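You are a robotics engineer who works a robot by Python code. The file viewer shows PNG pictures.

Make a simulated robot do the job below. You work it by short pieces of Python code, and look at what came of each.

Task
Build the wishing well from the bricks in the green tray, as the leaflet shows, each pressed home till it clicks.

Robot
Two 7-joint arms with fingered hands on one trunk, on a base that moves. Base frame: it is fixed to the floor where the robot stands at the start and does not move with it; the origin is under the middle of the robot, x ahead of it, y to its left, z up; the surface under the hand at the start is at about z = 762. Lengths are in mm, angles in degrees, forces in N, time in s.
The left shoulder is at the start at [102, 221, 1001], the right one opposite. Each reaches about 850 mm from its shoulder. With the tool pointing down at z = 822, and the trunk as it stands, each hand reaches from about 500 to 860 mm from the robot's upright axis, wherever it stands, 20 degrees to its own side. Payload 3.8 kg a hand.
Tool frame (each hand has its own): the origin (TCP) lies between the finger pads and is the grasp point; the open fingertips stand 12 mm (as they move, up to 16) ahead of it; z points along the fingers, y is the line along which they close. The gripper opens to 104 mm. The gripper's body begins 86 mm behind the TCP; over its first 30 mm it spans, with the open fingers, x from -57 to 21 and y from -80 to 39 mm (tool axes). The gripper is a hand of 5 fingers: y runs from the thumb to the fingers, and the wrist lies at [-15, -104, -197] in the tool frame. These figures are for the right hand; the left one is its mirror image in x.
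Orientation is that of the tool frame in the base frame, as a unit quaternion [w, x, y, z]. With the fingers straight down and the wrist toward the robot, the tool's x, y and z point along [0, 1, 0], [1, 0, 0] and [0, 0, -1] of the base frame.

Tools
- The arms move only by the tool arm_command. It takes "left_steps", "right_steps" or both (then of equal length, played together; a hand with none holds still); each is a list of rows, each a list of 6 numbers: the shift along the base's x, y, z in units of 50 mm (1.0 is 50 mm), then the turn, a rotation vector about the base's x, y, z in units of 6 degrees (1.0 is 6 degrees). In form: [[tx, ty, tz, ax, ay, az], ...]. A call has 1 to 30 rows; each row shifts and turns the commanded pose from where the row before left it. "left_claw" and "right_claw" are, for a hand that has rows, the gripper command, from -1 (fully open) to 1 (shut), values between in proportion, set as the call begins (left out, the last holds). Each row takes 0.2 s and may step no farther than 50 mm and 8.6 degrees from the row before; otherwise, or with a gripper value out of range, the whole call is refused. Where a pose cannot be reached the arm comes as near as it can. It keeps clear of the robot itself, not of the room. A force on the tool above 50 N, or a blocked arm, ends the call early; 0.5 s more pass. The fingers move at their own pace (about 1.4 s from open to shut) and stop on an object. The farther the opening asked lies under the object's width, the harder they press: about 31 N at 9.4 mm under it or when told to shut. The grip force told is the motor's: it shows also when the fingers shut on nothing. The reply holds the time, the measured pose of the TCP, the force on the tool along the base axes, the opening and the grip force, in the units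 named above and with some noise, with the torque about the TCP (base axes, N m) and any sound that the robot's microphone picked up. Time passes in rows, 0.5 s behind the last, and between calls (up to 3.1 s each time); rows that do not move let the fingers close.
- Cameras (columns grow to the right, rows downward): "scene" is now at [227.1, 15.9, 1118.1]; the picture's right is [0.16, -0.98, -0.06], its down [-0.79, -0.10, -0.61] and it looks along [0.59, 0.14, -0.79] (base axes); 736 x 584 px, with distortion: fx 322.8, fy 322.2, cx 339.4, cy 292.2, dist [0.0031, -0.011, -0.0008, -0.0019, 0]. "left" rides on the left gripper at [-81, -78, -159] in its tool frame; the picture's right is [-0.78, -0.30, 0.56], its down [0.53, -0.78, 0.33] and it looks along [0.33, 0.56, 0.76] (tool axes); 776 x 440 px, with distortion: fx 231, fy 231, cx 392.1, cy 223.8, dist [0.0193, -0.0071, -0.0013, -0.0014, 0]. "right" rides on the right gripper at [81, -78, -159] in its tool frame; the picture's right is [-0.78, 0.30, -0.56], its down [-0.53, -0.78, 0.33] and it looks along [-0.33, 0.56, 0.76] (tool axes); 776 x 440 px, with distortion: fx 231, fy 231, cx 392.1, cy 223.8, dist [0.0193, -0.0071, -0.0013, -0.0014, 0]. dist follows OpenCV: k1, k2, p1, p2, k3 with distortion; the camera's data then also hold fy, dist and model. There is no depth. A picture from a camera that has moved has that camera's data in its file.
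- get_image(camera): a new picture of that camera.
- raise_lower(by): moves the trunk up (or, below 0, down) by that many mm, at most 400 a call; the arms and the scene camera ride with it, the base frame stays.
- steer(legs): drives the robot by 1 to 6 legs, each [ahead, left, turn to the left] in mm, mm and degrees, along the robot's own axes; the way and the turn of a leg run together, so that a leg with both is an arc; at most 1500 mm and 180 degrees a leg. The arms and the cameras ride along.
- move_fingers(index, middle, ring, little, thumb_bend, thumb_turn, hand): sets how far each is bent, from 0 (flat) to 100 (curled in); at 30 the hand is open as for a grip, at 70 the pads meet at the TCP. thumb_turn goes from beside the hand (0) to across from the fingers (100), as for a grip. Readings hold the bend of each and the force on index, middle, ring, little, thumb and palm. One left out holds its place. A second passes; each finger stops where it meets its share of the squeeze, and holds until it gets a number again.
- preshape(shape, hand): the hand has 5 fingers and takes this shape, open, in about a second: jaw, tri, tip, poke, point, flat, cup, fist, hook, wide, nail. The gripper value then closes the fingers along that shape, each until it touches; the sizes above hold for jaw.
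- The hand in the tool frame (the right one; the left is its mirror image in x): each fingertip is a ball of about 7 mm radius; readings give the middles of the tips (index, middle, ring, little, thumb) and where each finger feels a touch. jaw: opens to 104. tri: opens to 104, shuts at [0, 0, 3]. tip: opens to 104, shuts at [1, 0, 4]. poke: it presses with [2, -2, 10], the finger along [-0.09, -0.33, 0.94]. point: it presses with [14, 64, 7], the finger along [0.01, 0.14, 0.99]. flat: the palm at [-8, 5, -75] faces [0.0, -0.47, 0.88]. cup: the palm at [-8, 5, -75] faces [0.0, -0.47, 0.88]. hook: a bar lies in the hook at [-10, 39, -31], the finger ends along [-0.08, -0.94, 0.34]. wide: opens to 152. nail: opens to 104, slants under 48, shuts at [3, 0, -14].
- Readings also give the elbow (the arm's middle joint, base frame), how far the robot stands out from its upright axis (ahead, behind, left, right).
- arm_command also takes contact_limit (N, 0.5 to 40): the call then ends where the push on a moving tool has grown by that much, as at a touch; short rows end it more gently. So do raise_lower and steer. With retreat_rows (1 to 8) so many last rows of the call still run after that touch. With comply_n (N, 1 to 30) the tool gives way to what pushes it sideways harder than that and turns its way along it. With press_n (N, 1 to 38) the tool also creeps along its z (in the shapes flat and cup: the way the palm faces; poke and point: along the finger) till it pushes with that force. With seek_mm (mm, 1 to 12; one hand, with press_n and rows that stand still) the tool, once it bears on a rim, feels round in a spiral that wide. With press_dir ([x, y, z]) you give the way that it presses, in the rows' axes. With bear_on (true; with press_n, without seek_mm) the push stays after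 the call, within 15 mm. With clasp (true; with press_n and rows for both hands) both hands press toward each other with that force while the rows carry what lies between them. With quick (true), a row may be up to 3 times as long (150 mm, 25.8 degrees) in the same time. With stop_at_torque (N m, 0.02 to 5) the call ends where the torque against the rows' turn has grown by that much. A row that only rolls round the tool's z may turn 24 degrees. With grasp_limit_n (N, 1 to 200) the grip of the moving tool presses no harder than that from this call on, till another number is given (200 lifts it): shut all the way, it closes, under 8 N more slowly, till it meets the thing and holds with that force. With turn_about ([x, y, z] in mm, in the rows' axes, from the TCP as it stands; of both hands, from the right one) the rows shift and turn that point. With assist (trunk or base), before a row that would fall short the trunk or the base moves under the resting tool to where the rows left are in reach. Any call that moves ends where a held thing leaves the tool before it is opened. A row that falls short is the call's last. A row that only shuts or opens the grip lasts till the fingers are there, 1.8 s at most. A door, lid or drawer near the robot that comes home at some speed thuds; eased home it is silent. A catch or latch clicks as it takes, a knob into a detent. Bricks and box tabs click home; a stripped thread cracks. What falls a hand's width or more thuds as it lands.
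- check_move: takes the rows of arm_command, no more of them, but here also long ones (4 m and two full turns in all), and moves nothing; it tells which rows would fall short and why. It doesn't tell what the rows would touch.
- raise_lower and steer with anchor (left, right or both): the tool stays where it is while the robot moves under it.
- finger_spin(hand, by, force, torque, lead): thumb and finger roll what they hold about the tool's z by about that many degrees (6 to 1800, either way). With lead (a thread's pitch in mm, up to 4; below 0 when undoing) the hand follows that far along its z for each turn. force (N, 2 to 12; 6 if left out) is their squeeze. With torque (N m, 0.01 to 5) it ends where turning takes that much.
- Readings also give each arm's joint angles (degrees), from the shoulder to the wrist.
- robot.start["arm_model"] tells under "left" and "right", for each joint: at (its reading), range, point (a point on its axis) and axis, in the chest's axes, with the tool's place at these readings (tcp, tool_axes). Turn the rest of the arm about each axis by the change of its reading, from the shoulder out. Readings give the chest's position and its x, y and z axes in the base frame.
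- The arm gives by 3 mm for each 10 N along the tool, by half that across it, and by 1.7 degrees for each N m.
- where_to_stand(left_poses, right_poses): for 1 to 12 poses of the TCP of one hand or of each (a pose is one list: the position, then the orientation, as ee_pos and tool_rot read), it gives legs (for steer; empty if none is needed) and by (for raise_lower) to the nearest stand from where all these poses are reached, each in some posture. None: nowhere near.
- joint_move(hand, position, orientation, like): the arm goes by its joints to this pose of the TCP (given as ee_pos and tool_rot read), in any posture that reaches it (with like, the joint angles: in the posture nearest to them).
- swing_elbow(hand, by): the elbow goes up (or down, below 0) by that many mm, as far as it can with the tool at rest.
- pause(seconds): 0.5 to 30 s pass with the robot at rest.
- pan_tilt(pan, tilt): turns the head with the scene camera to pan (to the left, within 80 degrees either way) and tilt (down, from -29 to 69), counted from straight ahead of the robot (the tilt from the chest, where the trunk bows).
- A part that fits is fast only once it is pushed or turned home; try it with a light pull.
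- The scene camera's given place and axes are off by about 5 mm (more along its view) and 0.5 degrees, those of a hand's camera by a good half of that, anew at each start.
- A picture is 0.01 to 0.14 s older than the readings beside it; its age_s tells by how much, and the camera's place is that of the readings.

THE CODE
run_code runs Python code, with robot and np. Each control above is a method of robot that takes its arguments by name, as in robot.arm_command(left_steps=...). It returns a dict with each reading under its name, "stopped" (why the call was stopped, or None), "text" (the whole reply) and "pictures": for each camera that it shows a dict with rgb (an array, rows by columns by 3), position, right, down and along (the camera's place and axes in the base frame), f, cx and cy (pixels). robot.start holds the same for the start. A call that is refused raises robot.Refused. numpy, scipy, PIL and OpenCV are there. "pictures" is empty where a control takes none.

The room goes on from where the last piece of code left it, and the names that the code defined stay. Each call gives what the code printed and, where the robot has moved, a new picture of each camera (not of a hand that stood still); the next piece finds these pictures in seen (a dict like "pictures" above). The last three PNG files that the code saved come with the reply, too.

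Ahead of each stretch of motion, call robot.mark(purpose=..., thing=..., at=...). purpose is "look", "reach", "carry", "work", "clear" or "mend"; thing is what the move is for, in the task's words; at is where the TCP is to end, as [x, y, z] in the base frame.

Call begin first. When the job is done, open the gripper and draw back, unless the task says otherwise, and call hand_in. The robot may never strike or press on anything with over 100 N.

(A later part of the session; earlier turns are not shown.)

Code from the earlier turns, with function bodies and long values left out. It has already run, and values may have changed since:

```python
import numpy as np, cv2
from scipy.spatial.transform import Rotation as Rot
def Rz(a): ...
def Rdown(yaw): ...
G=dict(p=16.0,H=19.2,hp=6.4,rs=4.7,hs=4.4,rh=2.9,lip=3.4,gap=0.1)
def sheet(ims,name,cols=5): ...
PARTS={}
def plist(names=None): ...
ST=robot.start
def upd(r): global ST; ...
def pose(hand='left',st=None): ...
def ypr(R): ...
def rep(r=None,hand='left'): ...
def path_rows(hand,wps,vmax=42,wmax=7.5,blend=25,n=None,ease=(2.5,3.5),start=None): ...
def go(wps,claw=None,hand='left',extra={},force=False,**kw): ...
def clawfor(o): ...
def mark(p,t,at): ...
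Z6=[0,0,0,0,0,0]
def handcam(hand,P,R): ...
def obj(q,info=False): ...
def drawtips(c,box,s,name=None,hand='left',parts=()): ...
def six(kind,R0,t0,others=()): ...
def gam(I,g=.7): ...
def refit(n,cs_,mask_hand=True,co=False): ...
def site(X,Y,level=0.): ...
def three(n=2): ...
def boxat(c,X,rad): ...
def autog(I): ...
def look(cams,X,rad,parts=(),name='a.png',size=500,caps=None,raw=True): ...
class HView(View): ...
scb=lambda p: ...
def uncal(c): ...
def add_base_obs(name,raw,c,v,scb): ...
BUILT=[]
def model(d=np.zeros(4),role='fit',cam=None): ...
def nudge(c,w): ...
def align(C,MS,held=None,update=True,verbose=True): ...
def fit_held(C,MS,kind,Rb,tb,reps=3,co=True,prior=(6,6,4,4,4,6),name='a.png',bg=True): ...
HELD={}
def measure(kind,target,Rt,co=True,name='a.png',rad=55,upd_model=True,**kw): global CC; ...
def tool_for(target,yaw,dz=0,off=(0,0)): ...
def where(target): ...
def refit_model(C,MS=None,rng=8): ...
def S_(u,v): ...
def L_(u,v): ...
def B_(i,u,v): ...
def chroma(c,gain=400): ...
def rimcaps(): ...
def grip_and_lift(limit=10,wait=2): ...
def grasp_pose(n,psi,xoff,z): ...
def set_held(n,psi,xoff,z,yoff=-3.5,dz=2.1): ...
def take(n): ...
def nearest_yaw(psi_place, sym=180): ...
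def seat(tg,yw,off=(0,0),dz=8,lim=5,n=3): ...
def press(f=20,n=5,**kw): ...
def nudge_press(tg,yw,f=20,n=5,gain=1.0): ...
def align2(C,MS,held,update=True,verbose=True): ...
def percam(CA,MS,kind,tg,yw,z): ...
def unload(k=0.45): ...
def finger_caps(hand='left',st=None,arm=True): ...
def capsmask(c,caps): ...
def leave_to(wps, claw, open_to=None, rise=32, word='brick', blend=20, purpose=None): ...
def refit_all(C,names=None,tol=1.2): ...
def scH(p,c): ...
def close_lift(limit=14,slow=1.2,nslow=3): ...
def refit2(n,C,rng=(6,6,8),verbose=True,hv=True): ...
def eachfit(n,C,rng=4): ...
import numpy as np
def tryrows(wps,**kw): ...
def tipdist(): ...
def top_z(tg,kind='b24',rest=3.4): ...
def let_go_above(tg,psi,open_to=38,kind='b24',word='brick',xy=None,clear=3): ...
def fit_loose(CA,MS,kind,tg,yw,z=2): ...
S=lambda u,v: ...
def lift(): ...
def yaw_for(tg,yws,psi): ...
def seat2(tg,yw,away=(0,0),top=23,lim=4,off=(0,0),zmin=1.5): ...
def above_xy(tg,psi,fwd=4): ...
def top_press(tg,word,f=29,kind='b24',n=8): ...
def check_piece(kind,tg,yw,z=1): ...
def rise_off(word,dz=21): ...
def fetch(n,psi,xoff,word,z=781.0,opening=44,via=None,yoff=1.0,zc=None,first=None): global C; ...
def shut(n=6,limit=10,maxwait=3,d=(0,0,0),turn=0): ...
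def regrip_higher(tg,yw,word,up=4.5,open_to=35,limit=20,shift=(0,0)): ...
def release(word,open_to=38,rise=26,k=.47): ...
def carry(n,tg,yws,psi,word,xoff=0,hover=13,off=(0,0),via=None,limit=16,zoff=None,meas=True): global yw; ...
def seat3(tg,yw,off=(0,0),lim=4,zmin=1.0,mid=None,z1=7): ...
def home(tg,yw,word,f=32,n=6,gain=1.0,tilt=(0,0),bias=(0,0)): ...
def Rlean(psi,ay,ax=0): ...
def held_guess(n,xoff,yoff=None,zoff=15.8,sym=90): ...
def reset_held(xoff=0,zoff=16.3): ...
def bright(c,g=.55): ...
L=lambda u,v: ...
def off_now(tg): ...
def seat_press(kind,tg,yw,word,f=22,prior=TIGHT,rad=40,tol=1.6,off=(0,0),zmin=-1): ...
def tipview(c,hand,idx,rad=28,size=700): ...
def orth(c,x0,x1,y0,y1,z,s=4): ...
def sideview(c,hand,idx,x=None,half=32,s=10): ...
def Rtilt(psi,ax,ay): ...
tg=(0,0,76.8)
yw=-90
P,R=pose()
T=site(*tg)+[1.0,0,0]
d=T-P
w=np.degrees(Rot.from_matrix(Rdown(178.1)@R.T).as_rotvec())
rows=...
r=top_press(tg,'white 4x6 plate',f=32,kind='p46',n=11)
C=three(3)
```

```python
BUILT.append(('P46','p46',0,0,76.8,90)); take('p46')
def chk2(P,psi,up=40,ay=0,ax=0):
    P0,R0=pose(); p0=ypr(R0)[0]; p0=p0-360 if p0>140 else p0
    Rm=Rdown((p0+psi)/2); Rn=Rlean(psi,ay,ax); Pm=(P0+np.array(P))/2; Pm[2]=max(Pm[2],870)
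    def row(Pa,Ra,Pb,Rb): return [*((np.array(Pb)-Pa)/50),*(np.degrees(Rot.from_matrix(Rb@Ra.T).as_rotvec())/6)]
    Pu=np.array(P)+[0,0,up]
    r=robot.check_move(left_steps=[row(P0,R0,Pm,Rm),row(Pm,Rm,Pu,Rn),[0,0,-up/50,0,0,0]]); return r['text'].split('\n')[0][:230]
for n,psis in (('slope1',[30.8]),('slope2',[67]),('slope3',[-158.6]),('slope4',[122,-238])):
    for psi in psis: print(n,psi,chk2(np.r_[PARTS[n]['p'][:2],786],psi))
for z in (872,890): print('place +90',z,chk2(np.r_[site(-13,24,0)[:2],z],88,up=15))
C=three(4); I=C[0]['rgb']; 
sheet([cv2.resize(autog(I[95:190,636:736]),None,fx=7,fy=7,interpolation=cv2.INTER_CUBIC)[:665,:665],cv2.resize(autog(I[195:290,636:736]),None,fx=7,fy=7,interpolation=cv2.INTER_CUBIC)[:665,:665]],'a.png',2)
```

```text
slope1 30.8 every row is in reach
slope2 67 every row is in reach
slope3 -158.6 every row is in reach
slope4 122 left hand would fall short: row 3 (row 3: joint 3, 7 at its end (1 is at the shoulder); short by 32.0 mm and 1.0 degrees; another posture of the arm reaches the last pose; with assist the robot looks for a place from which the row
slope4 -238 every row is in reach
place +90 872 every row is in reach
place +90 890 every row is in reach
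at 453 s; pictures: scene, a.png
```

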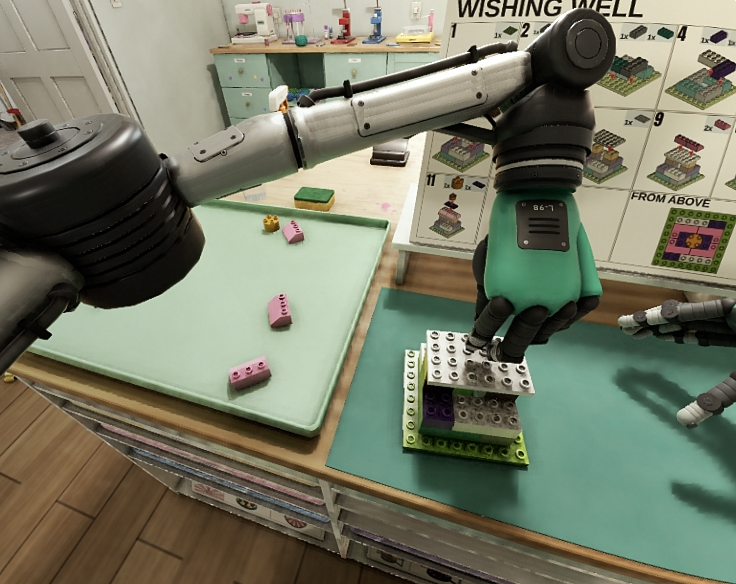

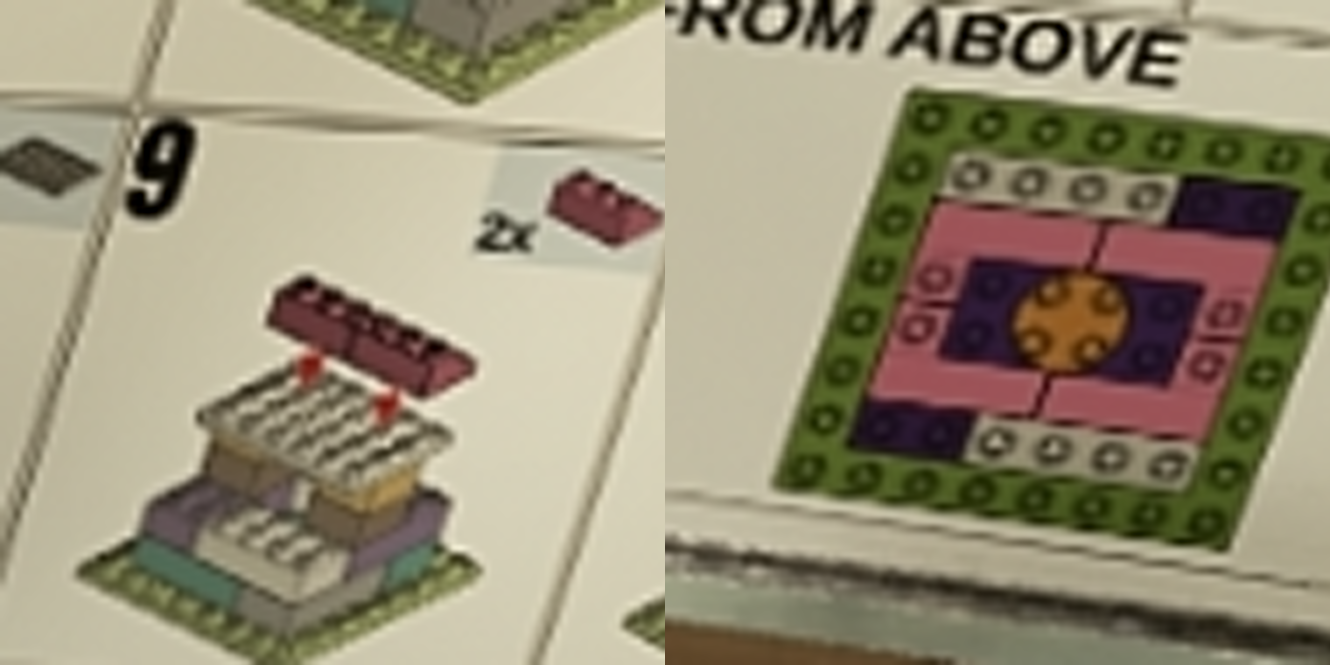

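```python
n='slope1'; Pg,Rg=grasp_pose(n,30.8,3.2,786.5); mark('reach','pink slope brick',Pg)
r=upd(robot.preshape(shape='tip',hand='left')); P,R=pose()
W=[(P+[8,22,12],Rdown(-168)),(np.array([520,70,888.]),Rdown(-100)),(np.array([650,160,860.]),Rdown(-30)),(np.r_[Pg[:2]-[14,4],822],Rdown(27)),(np.r_[Pg[:2],806],Rg),(Pg,Rg)]
rows=path_rows('left',W,blend=14,wmax=8.4); print(len(rows))
if len(rows)>30:
    W=W[:-1]; rows=path_rows('left',W,blend=14,wmax=8.4); print(len(rows))
r=go(W,claw=clawfor(59),extra=dict(grasp_limit_n=200),blend=14,wmax=8.4); print(ST['left_fingertips'])
C=three(2); E=eachfit(n,C[:2]); look(C[:2],PARTS[n]['p'][:3]+[0,0,15],60,plist([n]),name='a.png',size=600,raw=False)
```

```text
29
t=461.2 stopped=None P=[757.2 185.3 786.5] yaw,tilt=[30.25  0.26 -0.01] F=[0.3, 0.1, 0.4] T=[-0.01, 0.04, 0.02] open=57.6 grip=0.2 ff=[0.1, 0.0, 0.1, 0.1, 0.0, 0.0]
   > left joints allow a turn about the tool's z of: [90.0, -40.0]
[[-0.3, 36.5, 3.9], [9.1, -4.4, -46.9], [25.1, -7.5, -55.4], [35.6, -8.3, -62.7], [0.1, -36.9, 2.6]]
slope1 scene [ 754.83  188.1  -148.8 ] in tool [ 3.54 -0.68 19.2 ]
slope1 left [ 755.59  187.7  -149.01] in tool [ 2.81 -0.23 19.19]
at 461 s; pictures: scene, left, a.png
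```

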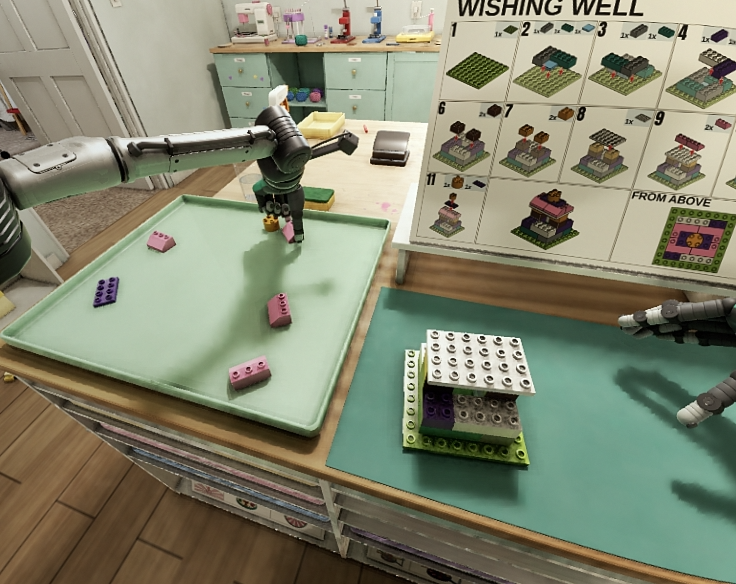

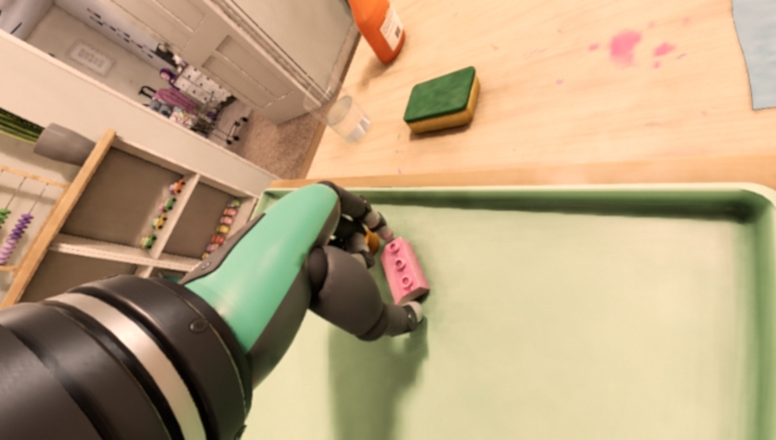

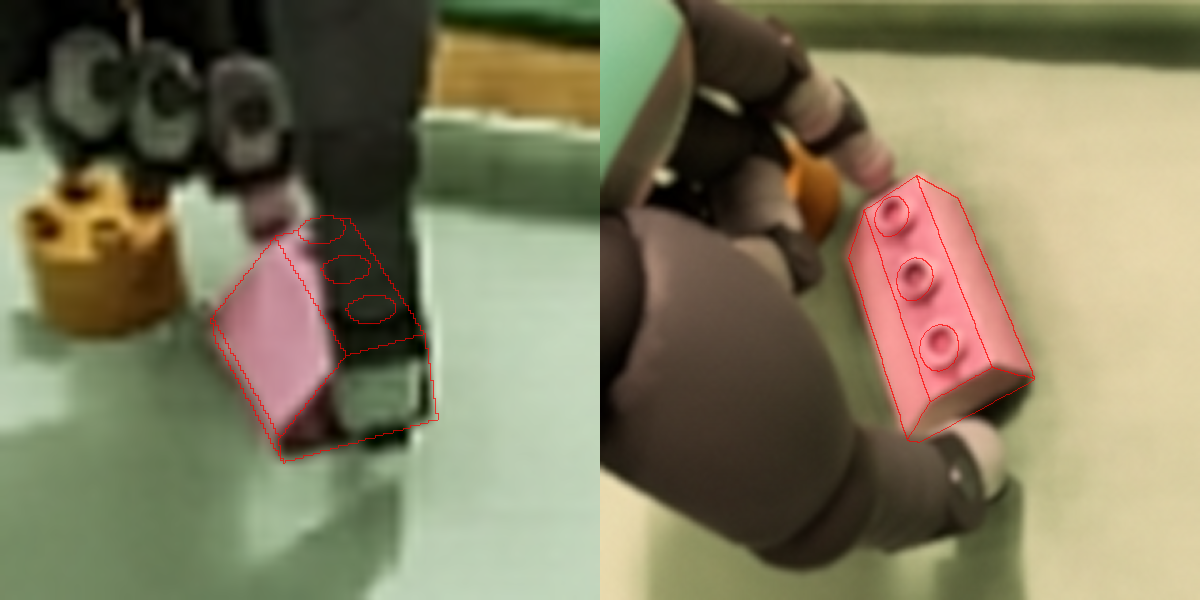

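```python
def tipd():
    T=np.array(ST['left_fingertips']); return round(T[0,1]-T[4,1],1)
def shut2(n=5,limit=10,d=(0,0,0),turn=0):
    r=upd(robot.arm_command(left_steps=[[d[0]/50,d[1]/50,d[2]/50,0,0,turn/6]]+[Z6]*(n-1),left_claw=1,grasp_limit_n=limit)); rep(r); T=ST['left_fingertips']; print('tipd',tipd(),T[0],T[4])
    for k in range(2):
        if ST['left_grip_force']>.6*limit: break
        r=upd(robot.pause(seconds=0.5)); rep(r)
    return ST['left_grip_force']>.6*limit and ST['left_finger forces'][4]>.5*limit
ok=shut2(d=(0,0,-1.0),turn=0.7); print(ok)
tg=(16,-24,83.2)
if ok and abs(tipd()-58.5)<3:
    P,R=pose(); HELD['kind']='slope'; HELD['name']=n; HELD['R']=R.T@Rz(ypr(R)[0]-180); HELD['t']=np.array([3.1,-0.5,18.6]); yw=90
    Pt,Rt_=tool_for(tg,yw,3); print(Pt,ypr(Rt_)); mark('carry','pink slope brick',Pt)
    print(lift(), tipd())
    C=three(2); P,R=pose(); MS=[capsmask(c,finger_caps()) for c in C[:2]]
    res=fit_held(C[1:2],MS[1:2],'slope',R@HELD['R'],P+R@HELD['t'],co=False,prior=(2,2,1,4,4,3)); print('in tool',R.T@(res[1]-P), np.degrees(Rot.from_matrix(R.T@res[0]@HELD['R'].T).as_rotvec()))
    look(C[:2],res[1]+[0,0,10],50,[('slope',res[0],res[1])],name='a.png',size=600,raw=False)
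```

```text
t=462.7 stopped=None P=[757.8 185.5 786. ] yaw,tilt=[30.82  0.36 -0.07] F=[0.3, -0.2, 0.3] T=[-0.01, 0.01, 0.01] open=42.8 grip=9.8 ff=[9.8, 0.0, 0.1, 0.0, 9.7, 0.0]
   > left_mean force: [0.02, -0.04, 0.0]
   > left_touch: [[-0.2, 23.1, 3.3], -, -, -, [0.1, -24.2, 2.9]]
   > right_mean force: [-0.05, -0.02, 0.1]
   > left joints allow a turn about the tool's z of: [90.0, -40.0]
tipd 58.4 [0.1, 28.3, 3.7] [0.0, -30.1, 3.0]
True
[ 445.1  -116.81  873.39] [-91.83  -0.25  -0.26]
t=463.8 stopped=None P=[757.3 184.  811.1] yaw,tilt=[30.82  0.36 -0.07] F=[-0.2, 0.5, -0.4] T=[0.0, -0.02, -0.01] open=41.6 grip=10.2 ff=[9.5, 0.1, 0.0, 0.0, 9.5, 0.1]
   > left_touch: [[-0.6, 22.2, 4.1], -, -, -, [-0.1, -23.6, 3.2]]
   > left joints allow a turn about the tool's z of: [90.0, -40.0]
tipdist 42.25
True 57.3
fit [-1.44  1.03  0.11  0.72  1.72  0.85] sd [0.09 0.17 0.18 0.22 0.16 0.13] views 1
in tool [ 4.72 -1.21 18.49] [ 1.12  1.5  -0.84]
at 464 s; pictures: scene, left, a.png
```

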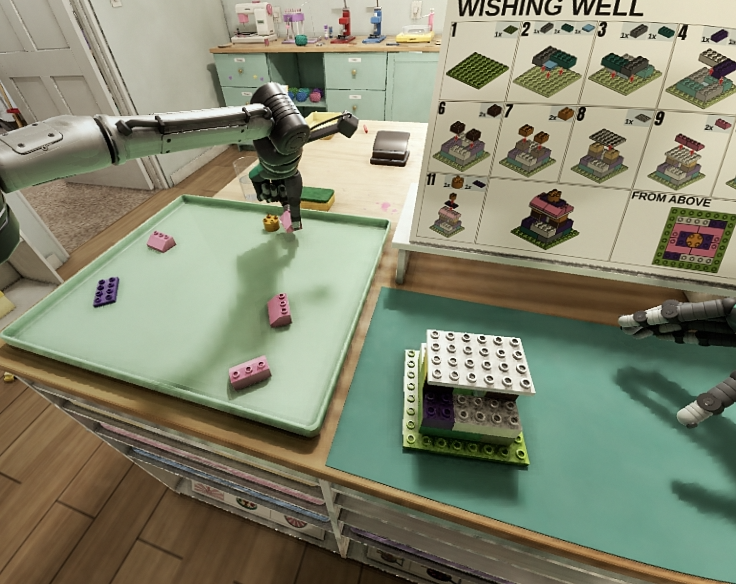

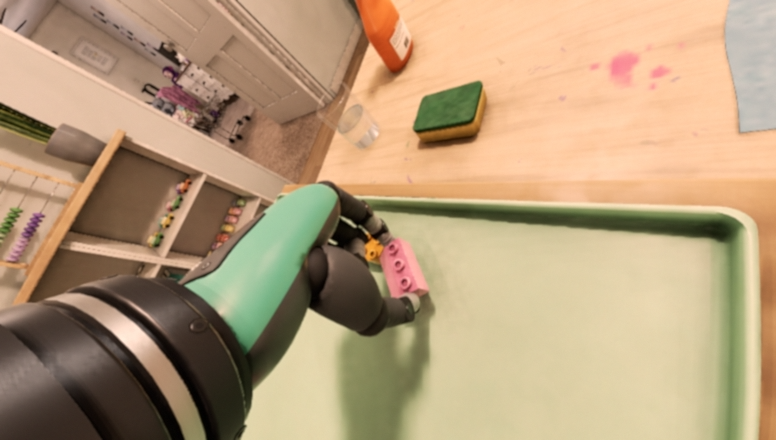

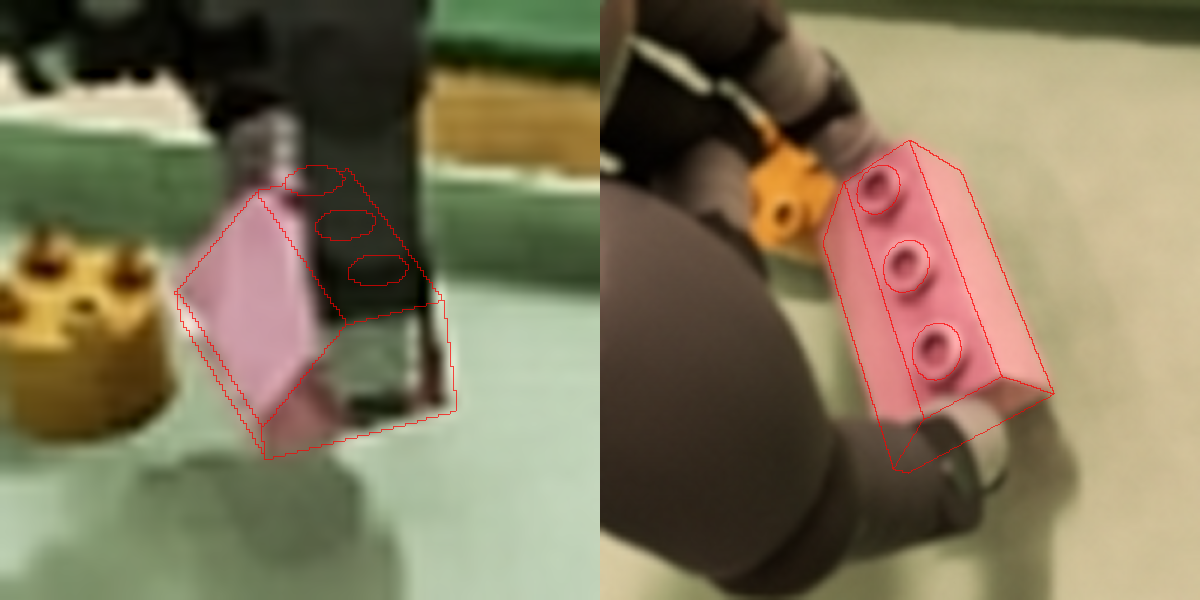

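```python
HELD['t']=np.array([3.9,-0.8,18.5]); HELD['R']=Rot.from_rotvec(np.radians([0.5,1.0,-0.4])).as_matrix()@HELD['R']
P,R=pose(); Ph,Rh=tool_for(tg,yw,11)
r=go([(P+[-35,-3,22],Rdown(22)),(np.array([590,125,875.]),Rdown(-28)),(np.r_[Ph[:2]+[35,70],Ph[2]+18],Rdown(-84)),(np.r_[Ph[:2]+[2,4],Ph[2]+13],Rh),(Ph,Rh)],blend=14,wmax=8)
print(tipd())
if not r['stopped']: measure('slope',tg,yw,co=False,prior=(2.5,2.5,2.5,3,4,2.5),rad=55)
```

```text
t=468.0 stopped=None P=[ 445.2 -115.3  882.4] yaw,tilt=[-92.06  -0.55   1.04] F=[0.4, 0.2, -0.8] T=[-0.03, -0.01, -0.02] open=41.8 grip=10.1 ff=[9.7, 0.1, 0.1, 0.0, 9.6, 0.0]
   > left_touch: [[0.3, 22.8, 3.8], -, -, -, [1.6, -23.8, 2.3]]
   > left joints allow a turn about the tool's z of: [120.0, -190.0]
57.8
model shift [-0.07  0.11 -0.14  0.12] per camera [array([-0.19,  0.03, -0.11]), array([-0.39,  0.03, -0.09]), array([ 0.22, -0.  ,  0.05])]
fit [ 0.6   0.07 -0.02 -0.82 -0.13 -0.59] sd [0.04 0.07 0.03 0.14 0.11 0.09] views 3
piece - site [ 1.07  1.64 12.  ] turn err [-0.66  0.16 -0.55] in tool [ 4.5  -0.89 18.51] [-0.07  0.88  0.2 ]
at 468 s; pictures: scene, left, a.png
```

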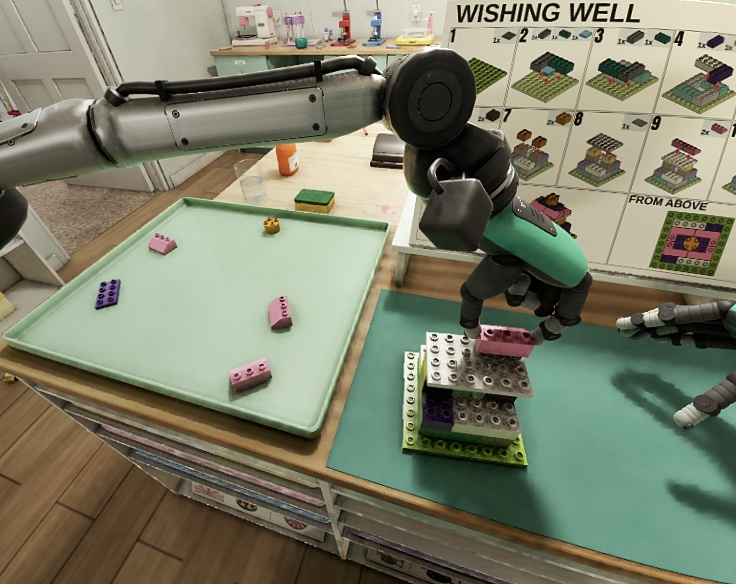

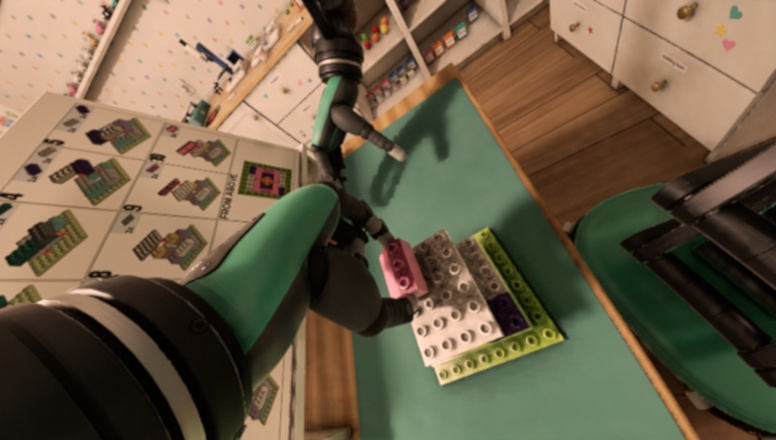

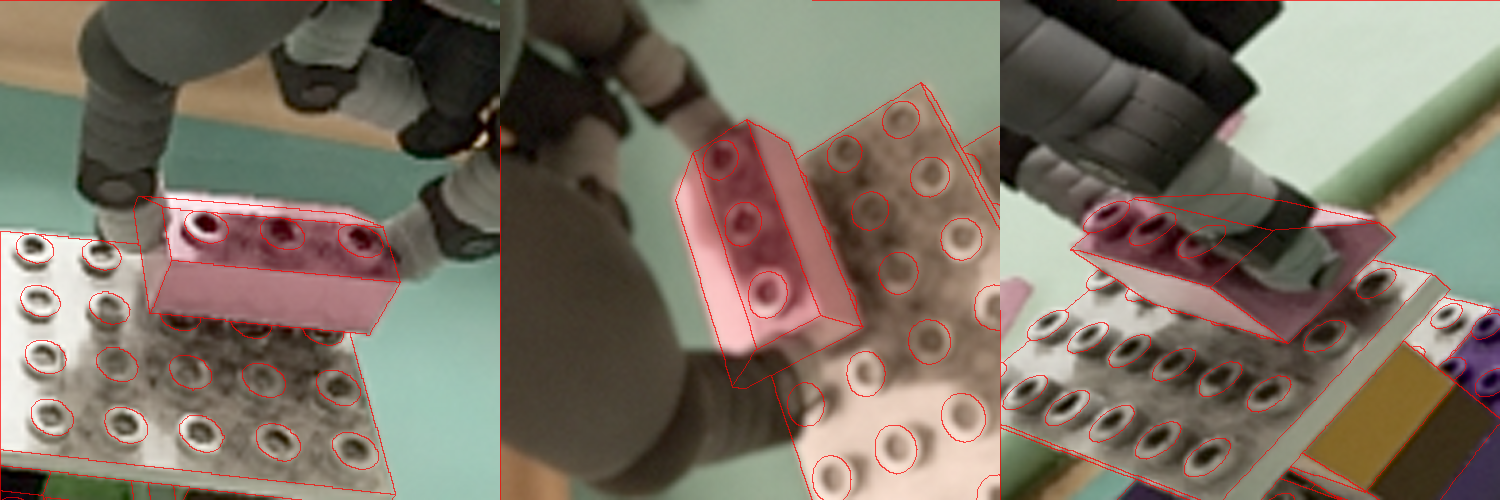

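```python
seat3(tg,yw,off=(0,0),lim=3,zmin=-1); print(tipd())
measure('slope',tg,yw,co=False,prior=(2,2,2,2,2,2),rad=55); print(off_now(tg))
```

```text
t=469.8 stopped=stopped in row 6 (left hand): the force on the tool changed by as much as was asked; the commanded pose now lies on the row's line, as far along as the tool got P=[ 444.1 -117.5  872.4] yaw,tilt=[-91.6   -0.1    1.15] F=[0.3, 0.3, 0.8] T=[0.03, -0.02, -0.02] open=42.2 grip=9.8 ff=[9.7, 0.1, 0.0, 0.0, 10.1, 0.0]
   > left_touch: [[0.0, 22.5, 4.2], -, -, -, [0.7, -24.9, 3.3]]
   > left joints allow a turn about the tool's z of: [120.0, -190.0]
   > stopped in row 6 (left hand): the force on the tool changed by as much as was asked; the commanded pose now lies on the row's line, as far along as the tool got
   piece-site (if no slip) [-0.01 -0.41  2.  ]
57.8
model shift [-0.98 -0.04  0.48 -0.31] per camera [array([0.09, 0.12, 0.02]), array([ 0.02, -0.07,  0.02]), array([-0.02, -0.03, -0.04])]
fit [-1.4   1.24  1.27  1.52 -0.57  0.46] sd [0.04 0.06 0.04 0.13 0.12 0.08] views 3
piece - site [-0.35  0.94  3.27] turn err [ 1.33 -0.31  0.67] in tool [ 3.04 -2.1  17.27] [ 1.47  1.41 -0.28]
[-0.35  0.94  3.27]
at 470 s; pictures: scene, left, a.png
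```

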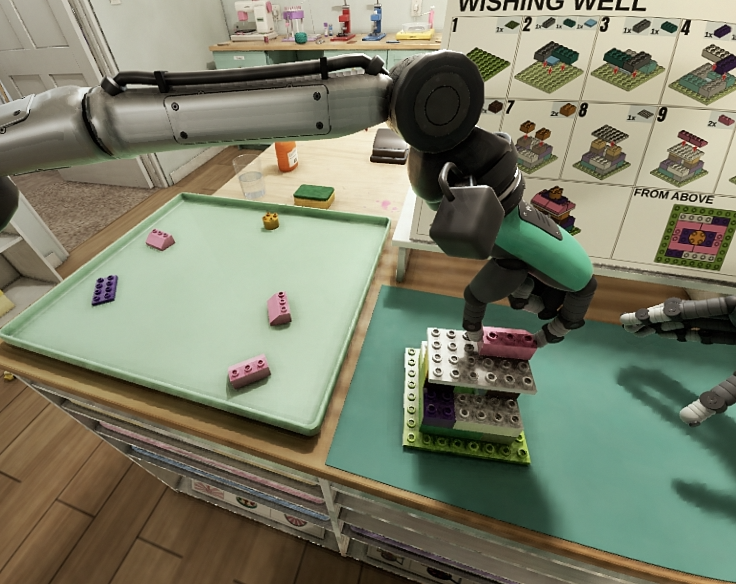

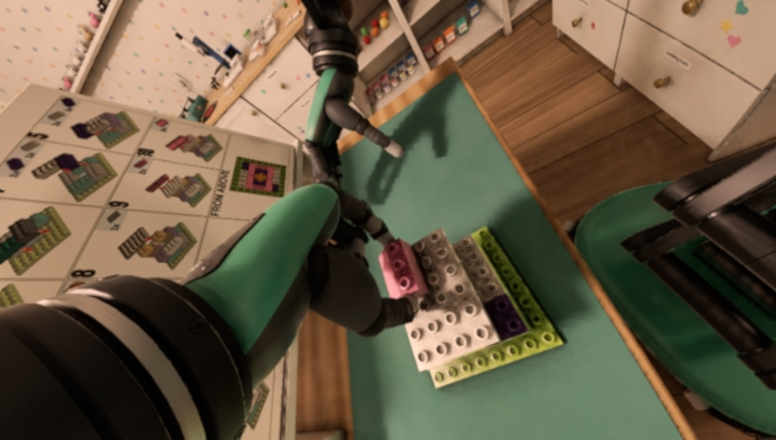

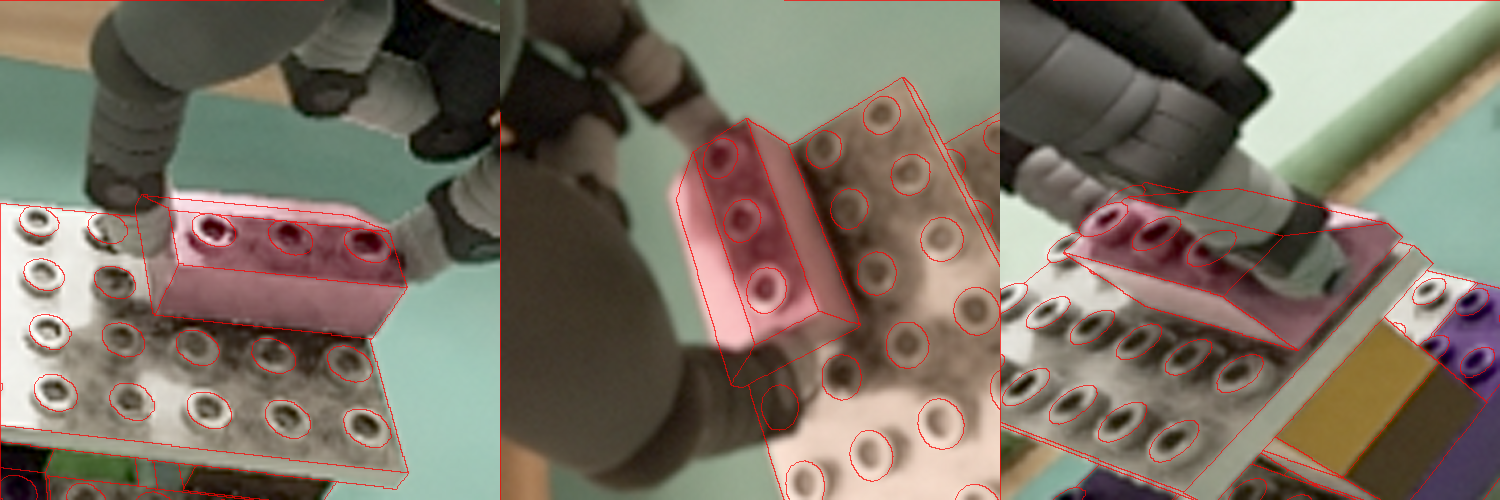

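```python
C=three(4); MS=[capsmask(c,finger_caps()) for c in C]; P,R=pose()
Rb=R@HELD['R']; tb=P+R@HELD['t']
CA=align2(C,MS,('slope',Rb,tb),verbose=False)
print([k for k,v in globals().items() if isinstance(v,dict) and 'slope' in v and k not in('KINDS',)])
ims=[]
for lip in (5.0,6.4,7.5):
    G['lip']=lip
    for k,v in list(globals().items()):
        if hasattr(v,'cache_clear'): v.cache_clear()
    res=fit_held(CA,MS,'slope',Rz(yw+PARTS['base']['p'][3]),site(*tg)+[0,0,3.3],co=False,prior=(2,2,2,2,2,2))
    print(lip,res[1]-site(*tg))
    look(CA,res[1]+[0,0,10],38,[('slope',res[0],res[1])],name=f'l{int(lip)}.png',size=500,raw=False)
```

```text
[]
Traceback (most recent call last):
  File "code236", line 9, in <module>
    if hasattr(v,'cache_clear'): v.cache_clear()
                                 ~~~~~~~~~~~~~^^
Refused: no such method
at 470 s; pictures: none, as the robot has not moved
```

```python
import functools
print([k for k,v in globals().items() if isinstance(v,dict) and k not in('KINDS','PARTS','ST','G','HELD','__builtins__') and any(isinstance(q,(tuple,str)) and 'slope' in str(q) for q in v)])
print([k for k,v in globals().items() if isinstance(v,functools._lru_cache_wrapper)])
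for lip in (5.0,6.4,7.5):
    G['lip']=lip
    for k,v in list(globals().items()):
        if isinstance(v,functools._lru_cache_wrapper): v.cache_clear()
    res=fit_held(CA,MS,'slope',Rz(yw+PARTS['base']['p'][3]),site(*tg)+[0,0,3.3],co=False,prior=(2,2,2,2,2,2))
    print(lip,res[1]-site(*tg))
    look(CA,res[1]+[0,0,10],38,[('slope',res[0],res[1])],name=f'l{int(lip)}.png',size=500,raw=False)
```

```text
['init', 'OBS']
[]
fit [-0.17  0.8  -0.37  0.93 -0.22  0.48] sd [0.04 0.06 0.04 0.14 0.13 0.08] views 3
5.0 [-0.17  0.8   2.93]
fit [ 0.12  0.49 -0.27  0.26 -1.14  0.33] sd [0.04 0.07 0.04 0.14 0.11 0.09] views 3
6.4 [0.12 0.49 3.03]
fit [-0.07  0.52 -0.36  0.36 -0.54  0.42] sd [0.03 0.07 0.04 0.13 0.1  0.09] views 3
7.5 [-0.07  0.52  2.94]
at 470 s; pictures: l5.png, l6.png, l7.png
```

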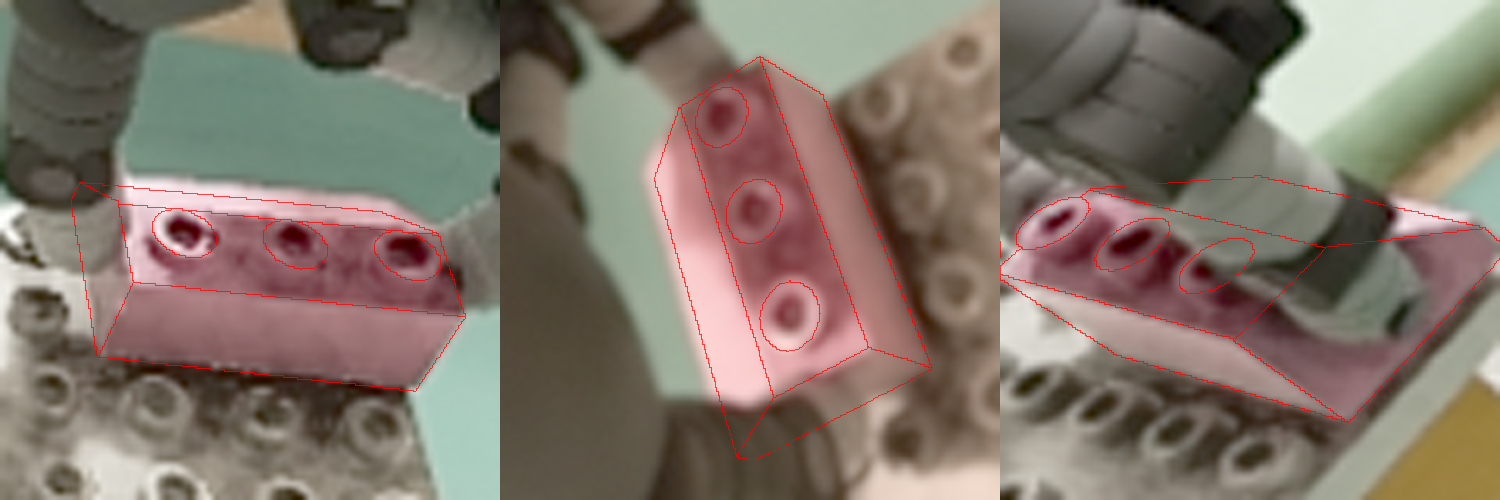

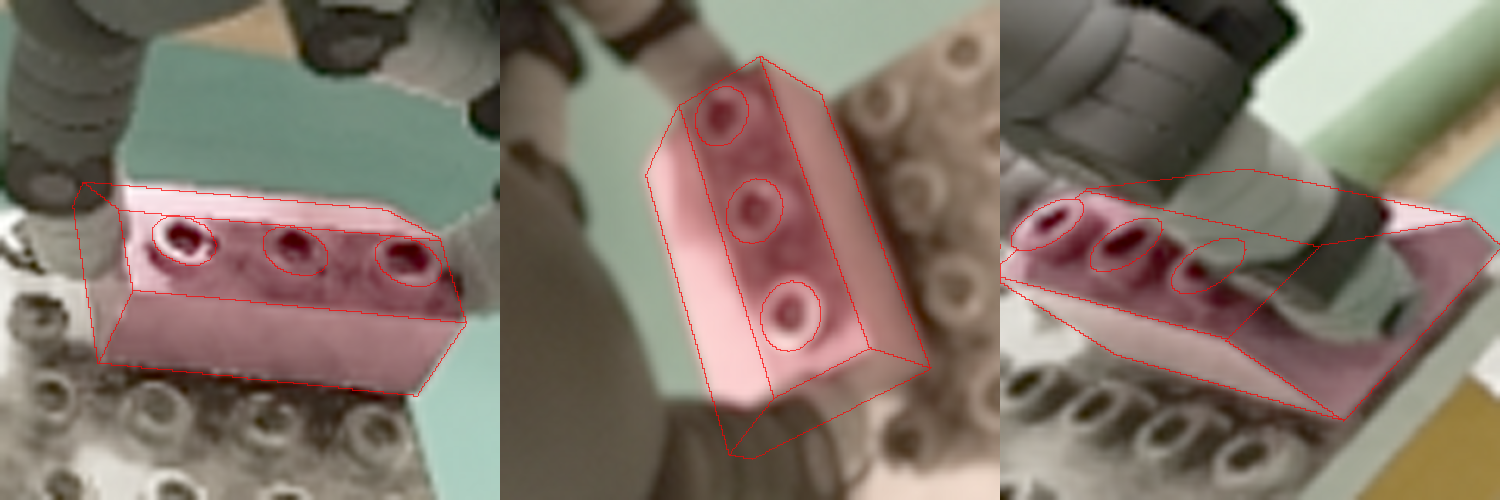

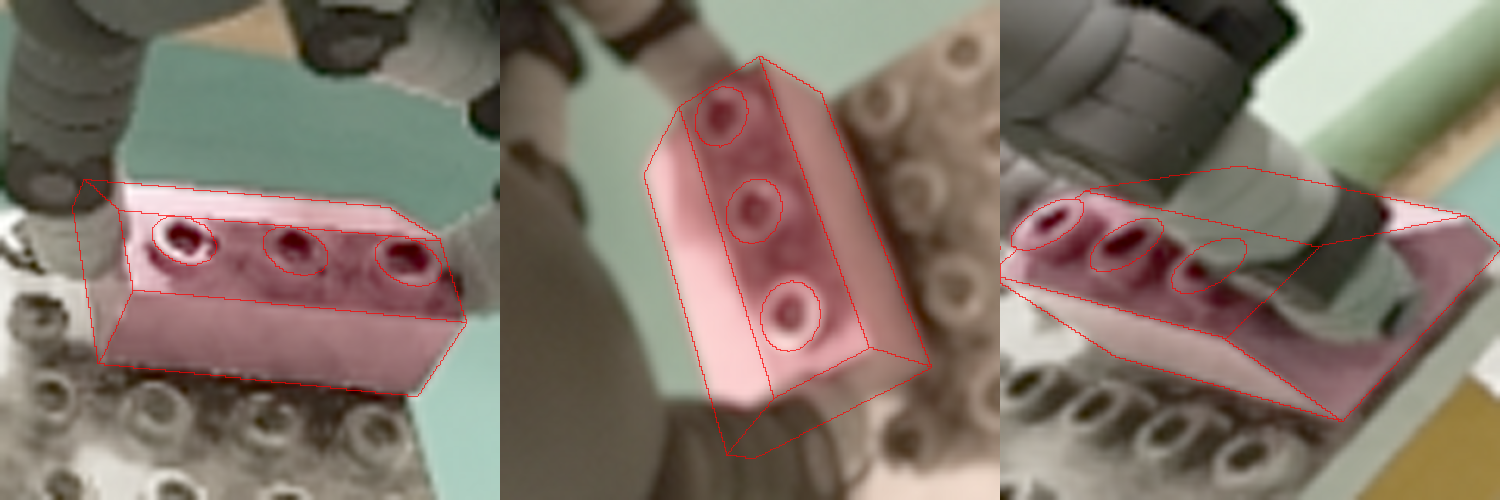

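```python
G['lip']=7.7
mark('work','pink slope brick',tool_for(tg,yw,0)[0])
r=upd(robot.arm_command(left_steps=[[0,-0.4/50,0,0,0,0]]+[Z6]*2,left_claw=1,grasp_limit_n=27,press_n=3,press_dir=[0,0,-1])); rep(r); print(tipd())
if not r['stopped']:
    r=press(27,5); print(tipd(),r.get('heard'))
```

```text
t=470.6 stopped=None P=[ 442.5 -119.2  872.7] yaw,tilt=[-91.6   -0.1    0.92] F=[-1.5, 0.9, 3.4] T=[0.06, -0.01, -0.09] open=37.7 grip=27.1 ff=[26.3, 0.0, 0.0, 0.0, 26.8, 0.0]
   > left_mean force: [0.11, 0.31, 3.02]
   > left_touch: [[0.8, 24.0, 4.1], -, -, -, [1.3, -24.2, 3.2]]
   > right_mean force: [0.26, 0.11, 0.14]
   > left joints allow a turn about the tool's z of: [120.0, -190.0]
56.5
t=471.8 stopped=None P=[ 442.9 -119.2  868.2] yaw,tilt=[-91.6   -0.45   0.81] F=[-1.8, 3.0, 25.4] T=[0.2, -0.02, -0.09] open=38.4 grip=26.3 ff=[26.9, 0.1, 0.0, 0.1, 29.7, 0.0]
   > left_mean force: [-1.56, 2.26, 17.3]
   > left_touch: [[-0.3, 23.5, 2.9], -, -, -, [1.5, -24.9, 3.1]]
   > right_mean force: [-0.18, 0.13, -0.1]
   > left joints allow a turn about the tool's z of: [130.0, -190.0]
   > heard: click
56.2 click
at 472 s; pictures: scene, left
```

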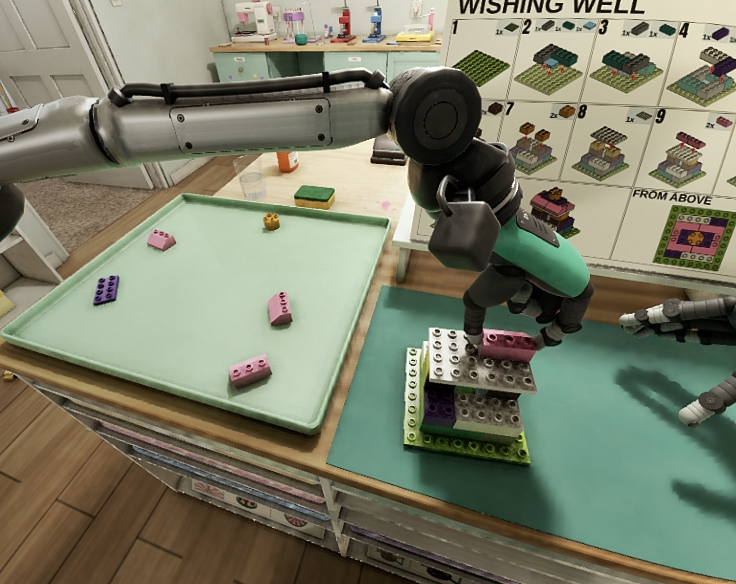

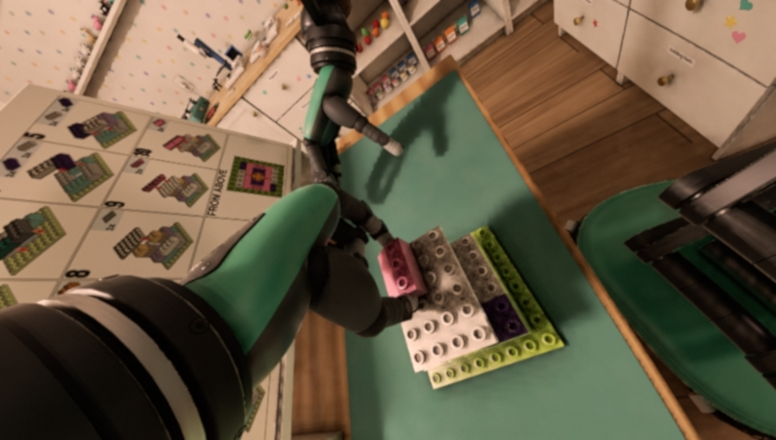

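```python
release('pink slope brick',59,k=.42)
res=check_piece('slope',tg,yw,0.3)
```

```text
t=472.6 stopped=None P=[ 442.  -118.3  868.4] yaw,tilt=[-91.6    0.01   1.03] F=[-0.2, 0.6, 8.2] T=[0.05, 0.0, -0.06] open=38.1 grip=26.5 ff=[26.9, 0.0, 0.1, 0.0, 27.2, 0.0]
   > left_touch: [[0.3, 23.1, 3.2], -, -, -, [1.7, -23.4, 2.7]]
   > left joints allow a turn about the tool's z of: [130.0, -190.0]
t=474.0 stopped=None P=[ 443.9 -117.4  891.6] yaw,tilt=[-91.49  -0.1    1.15] F=[0.4, -0.3, -1.0] T=[0.0, 0.02, -0.02] open=59.4 grip=0.1 ff=[0.0, 0.0, 0.0, 0.0, 0.0, 0.1]
   > left joints allow a turn about the tool's z of: [120.0, -130.0]
fit [-0.11  0.57 -0.61  0.79  0.11  0.87] sd [0.03 0.04 0.02 0.08 0.09 0.07] views 3
piece - site [-0.14  0.56 -0.31] turn [0.79 0.11 0.87]
at 474 s; pictures: scene, left, a.png
```

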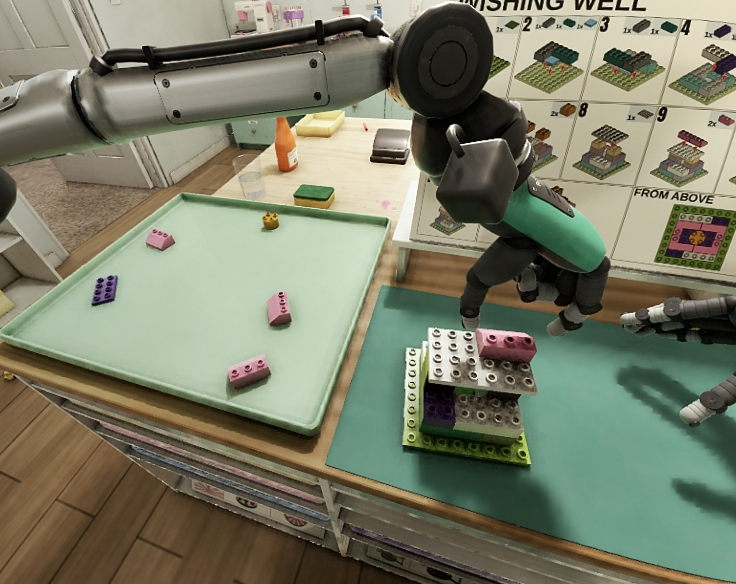

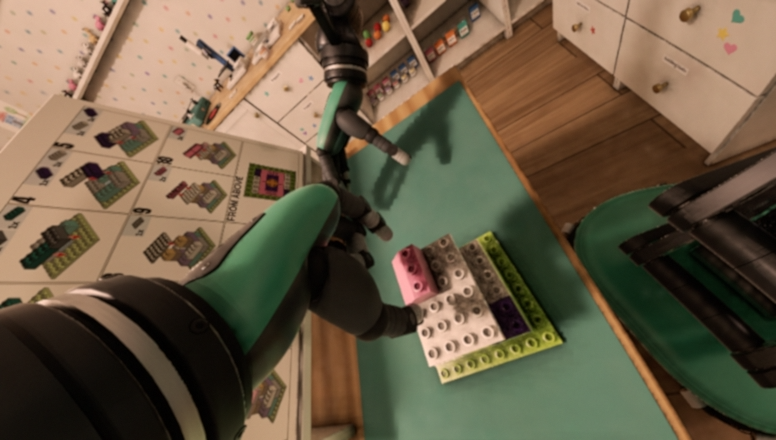

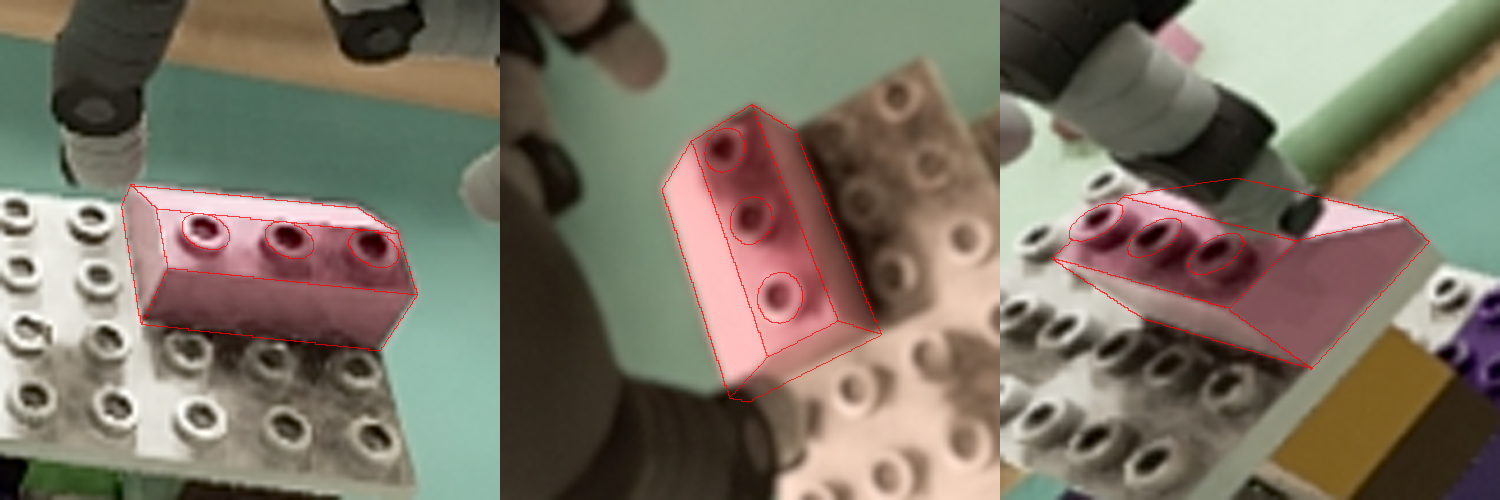

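```python
BUILT.append(('S1','slope',16,-24,83.2,90)); take('slope1')
n='slope2'; Pg,Rg=grasp_pose(n,67.0,-1.0,786.0); mark('reach','pink slope brick',Pg); P,R=pose()
W=[(P+[8,22,8],Rdown(-84)),(np.array([560,150,885.]),Rdown(-12)),(np.r_[Pg[:2]-[12,24],826],Rdown(62)),(np.r_[Pg[:2],807],Rg),(Pg,Rg)]
r=go(W,extra=dict(grasp_limit_n=200),blend=14,wmax=8.2); print(ST['left_fingertips'])
C=three(2); E=eachfit(n,C[:2]); 
if 'left' in E: PARTS[n]['p'][[0,1,3]]=E['left']
look(C[:2],PARTS[n]['p'][:3]+[0,0,15],55,plist([n]),name='a.png',size=600,raw=False)
```

```text
t=479.1 stopped=None P=[704.9 442.8 785.4] yaw,tilt=[66.93 -0.02  0.47] F=[-0.3, -0.8, 0.6] T=[-0.01, -0.01, 0.0] open=59.3 grip=0.0 ff=[0.0, 0.1, 0.0, 0.0, 0.1, 0.1]
   > left joints allow a turn about the tool's z of: [110.0, -30.0]
[[0.2, 35.9, 3.7], [8.8, -4.5, -48.2], [24.7, -7.0, -54.2], [37.1, -9.3, -61.8], [-0.8, -36.9, 2.8]]
slope2 scene [ 703.32  441.81 -111.82] in tool [ 0.93 -1.46 18.1 ]
slope2 left [ 704.32  442.95 -112.76] in tool [ 0.46 -0.03 18.09]
at 479 s; pictures: scene, left, a.png
```

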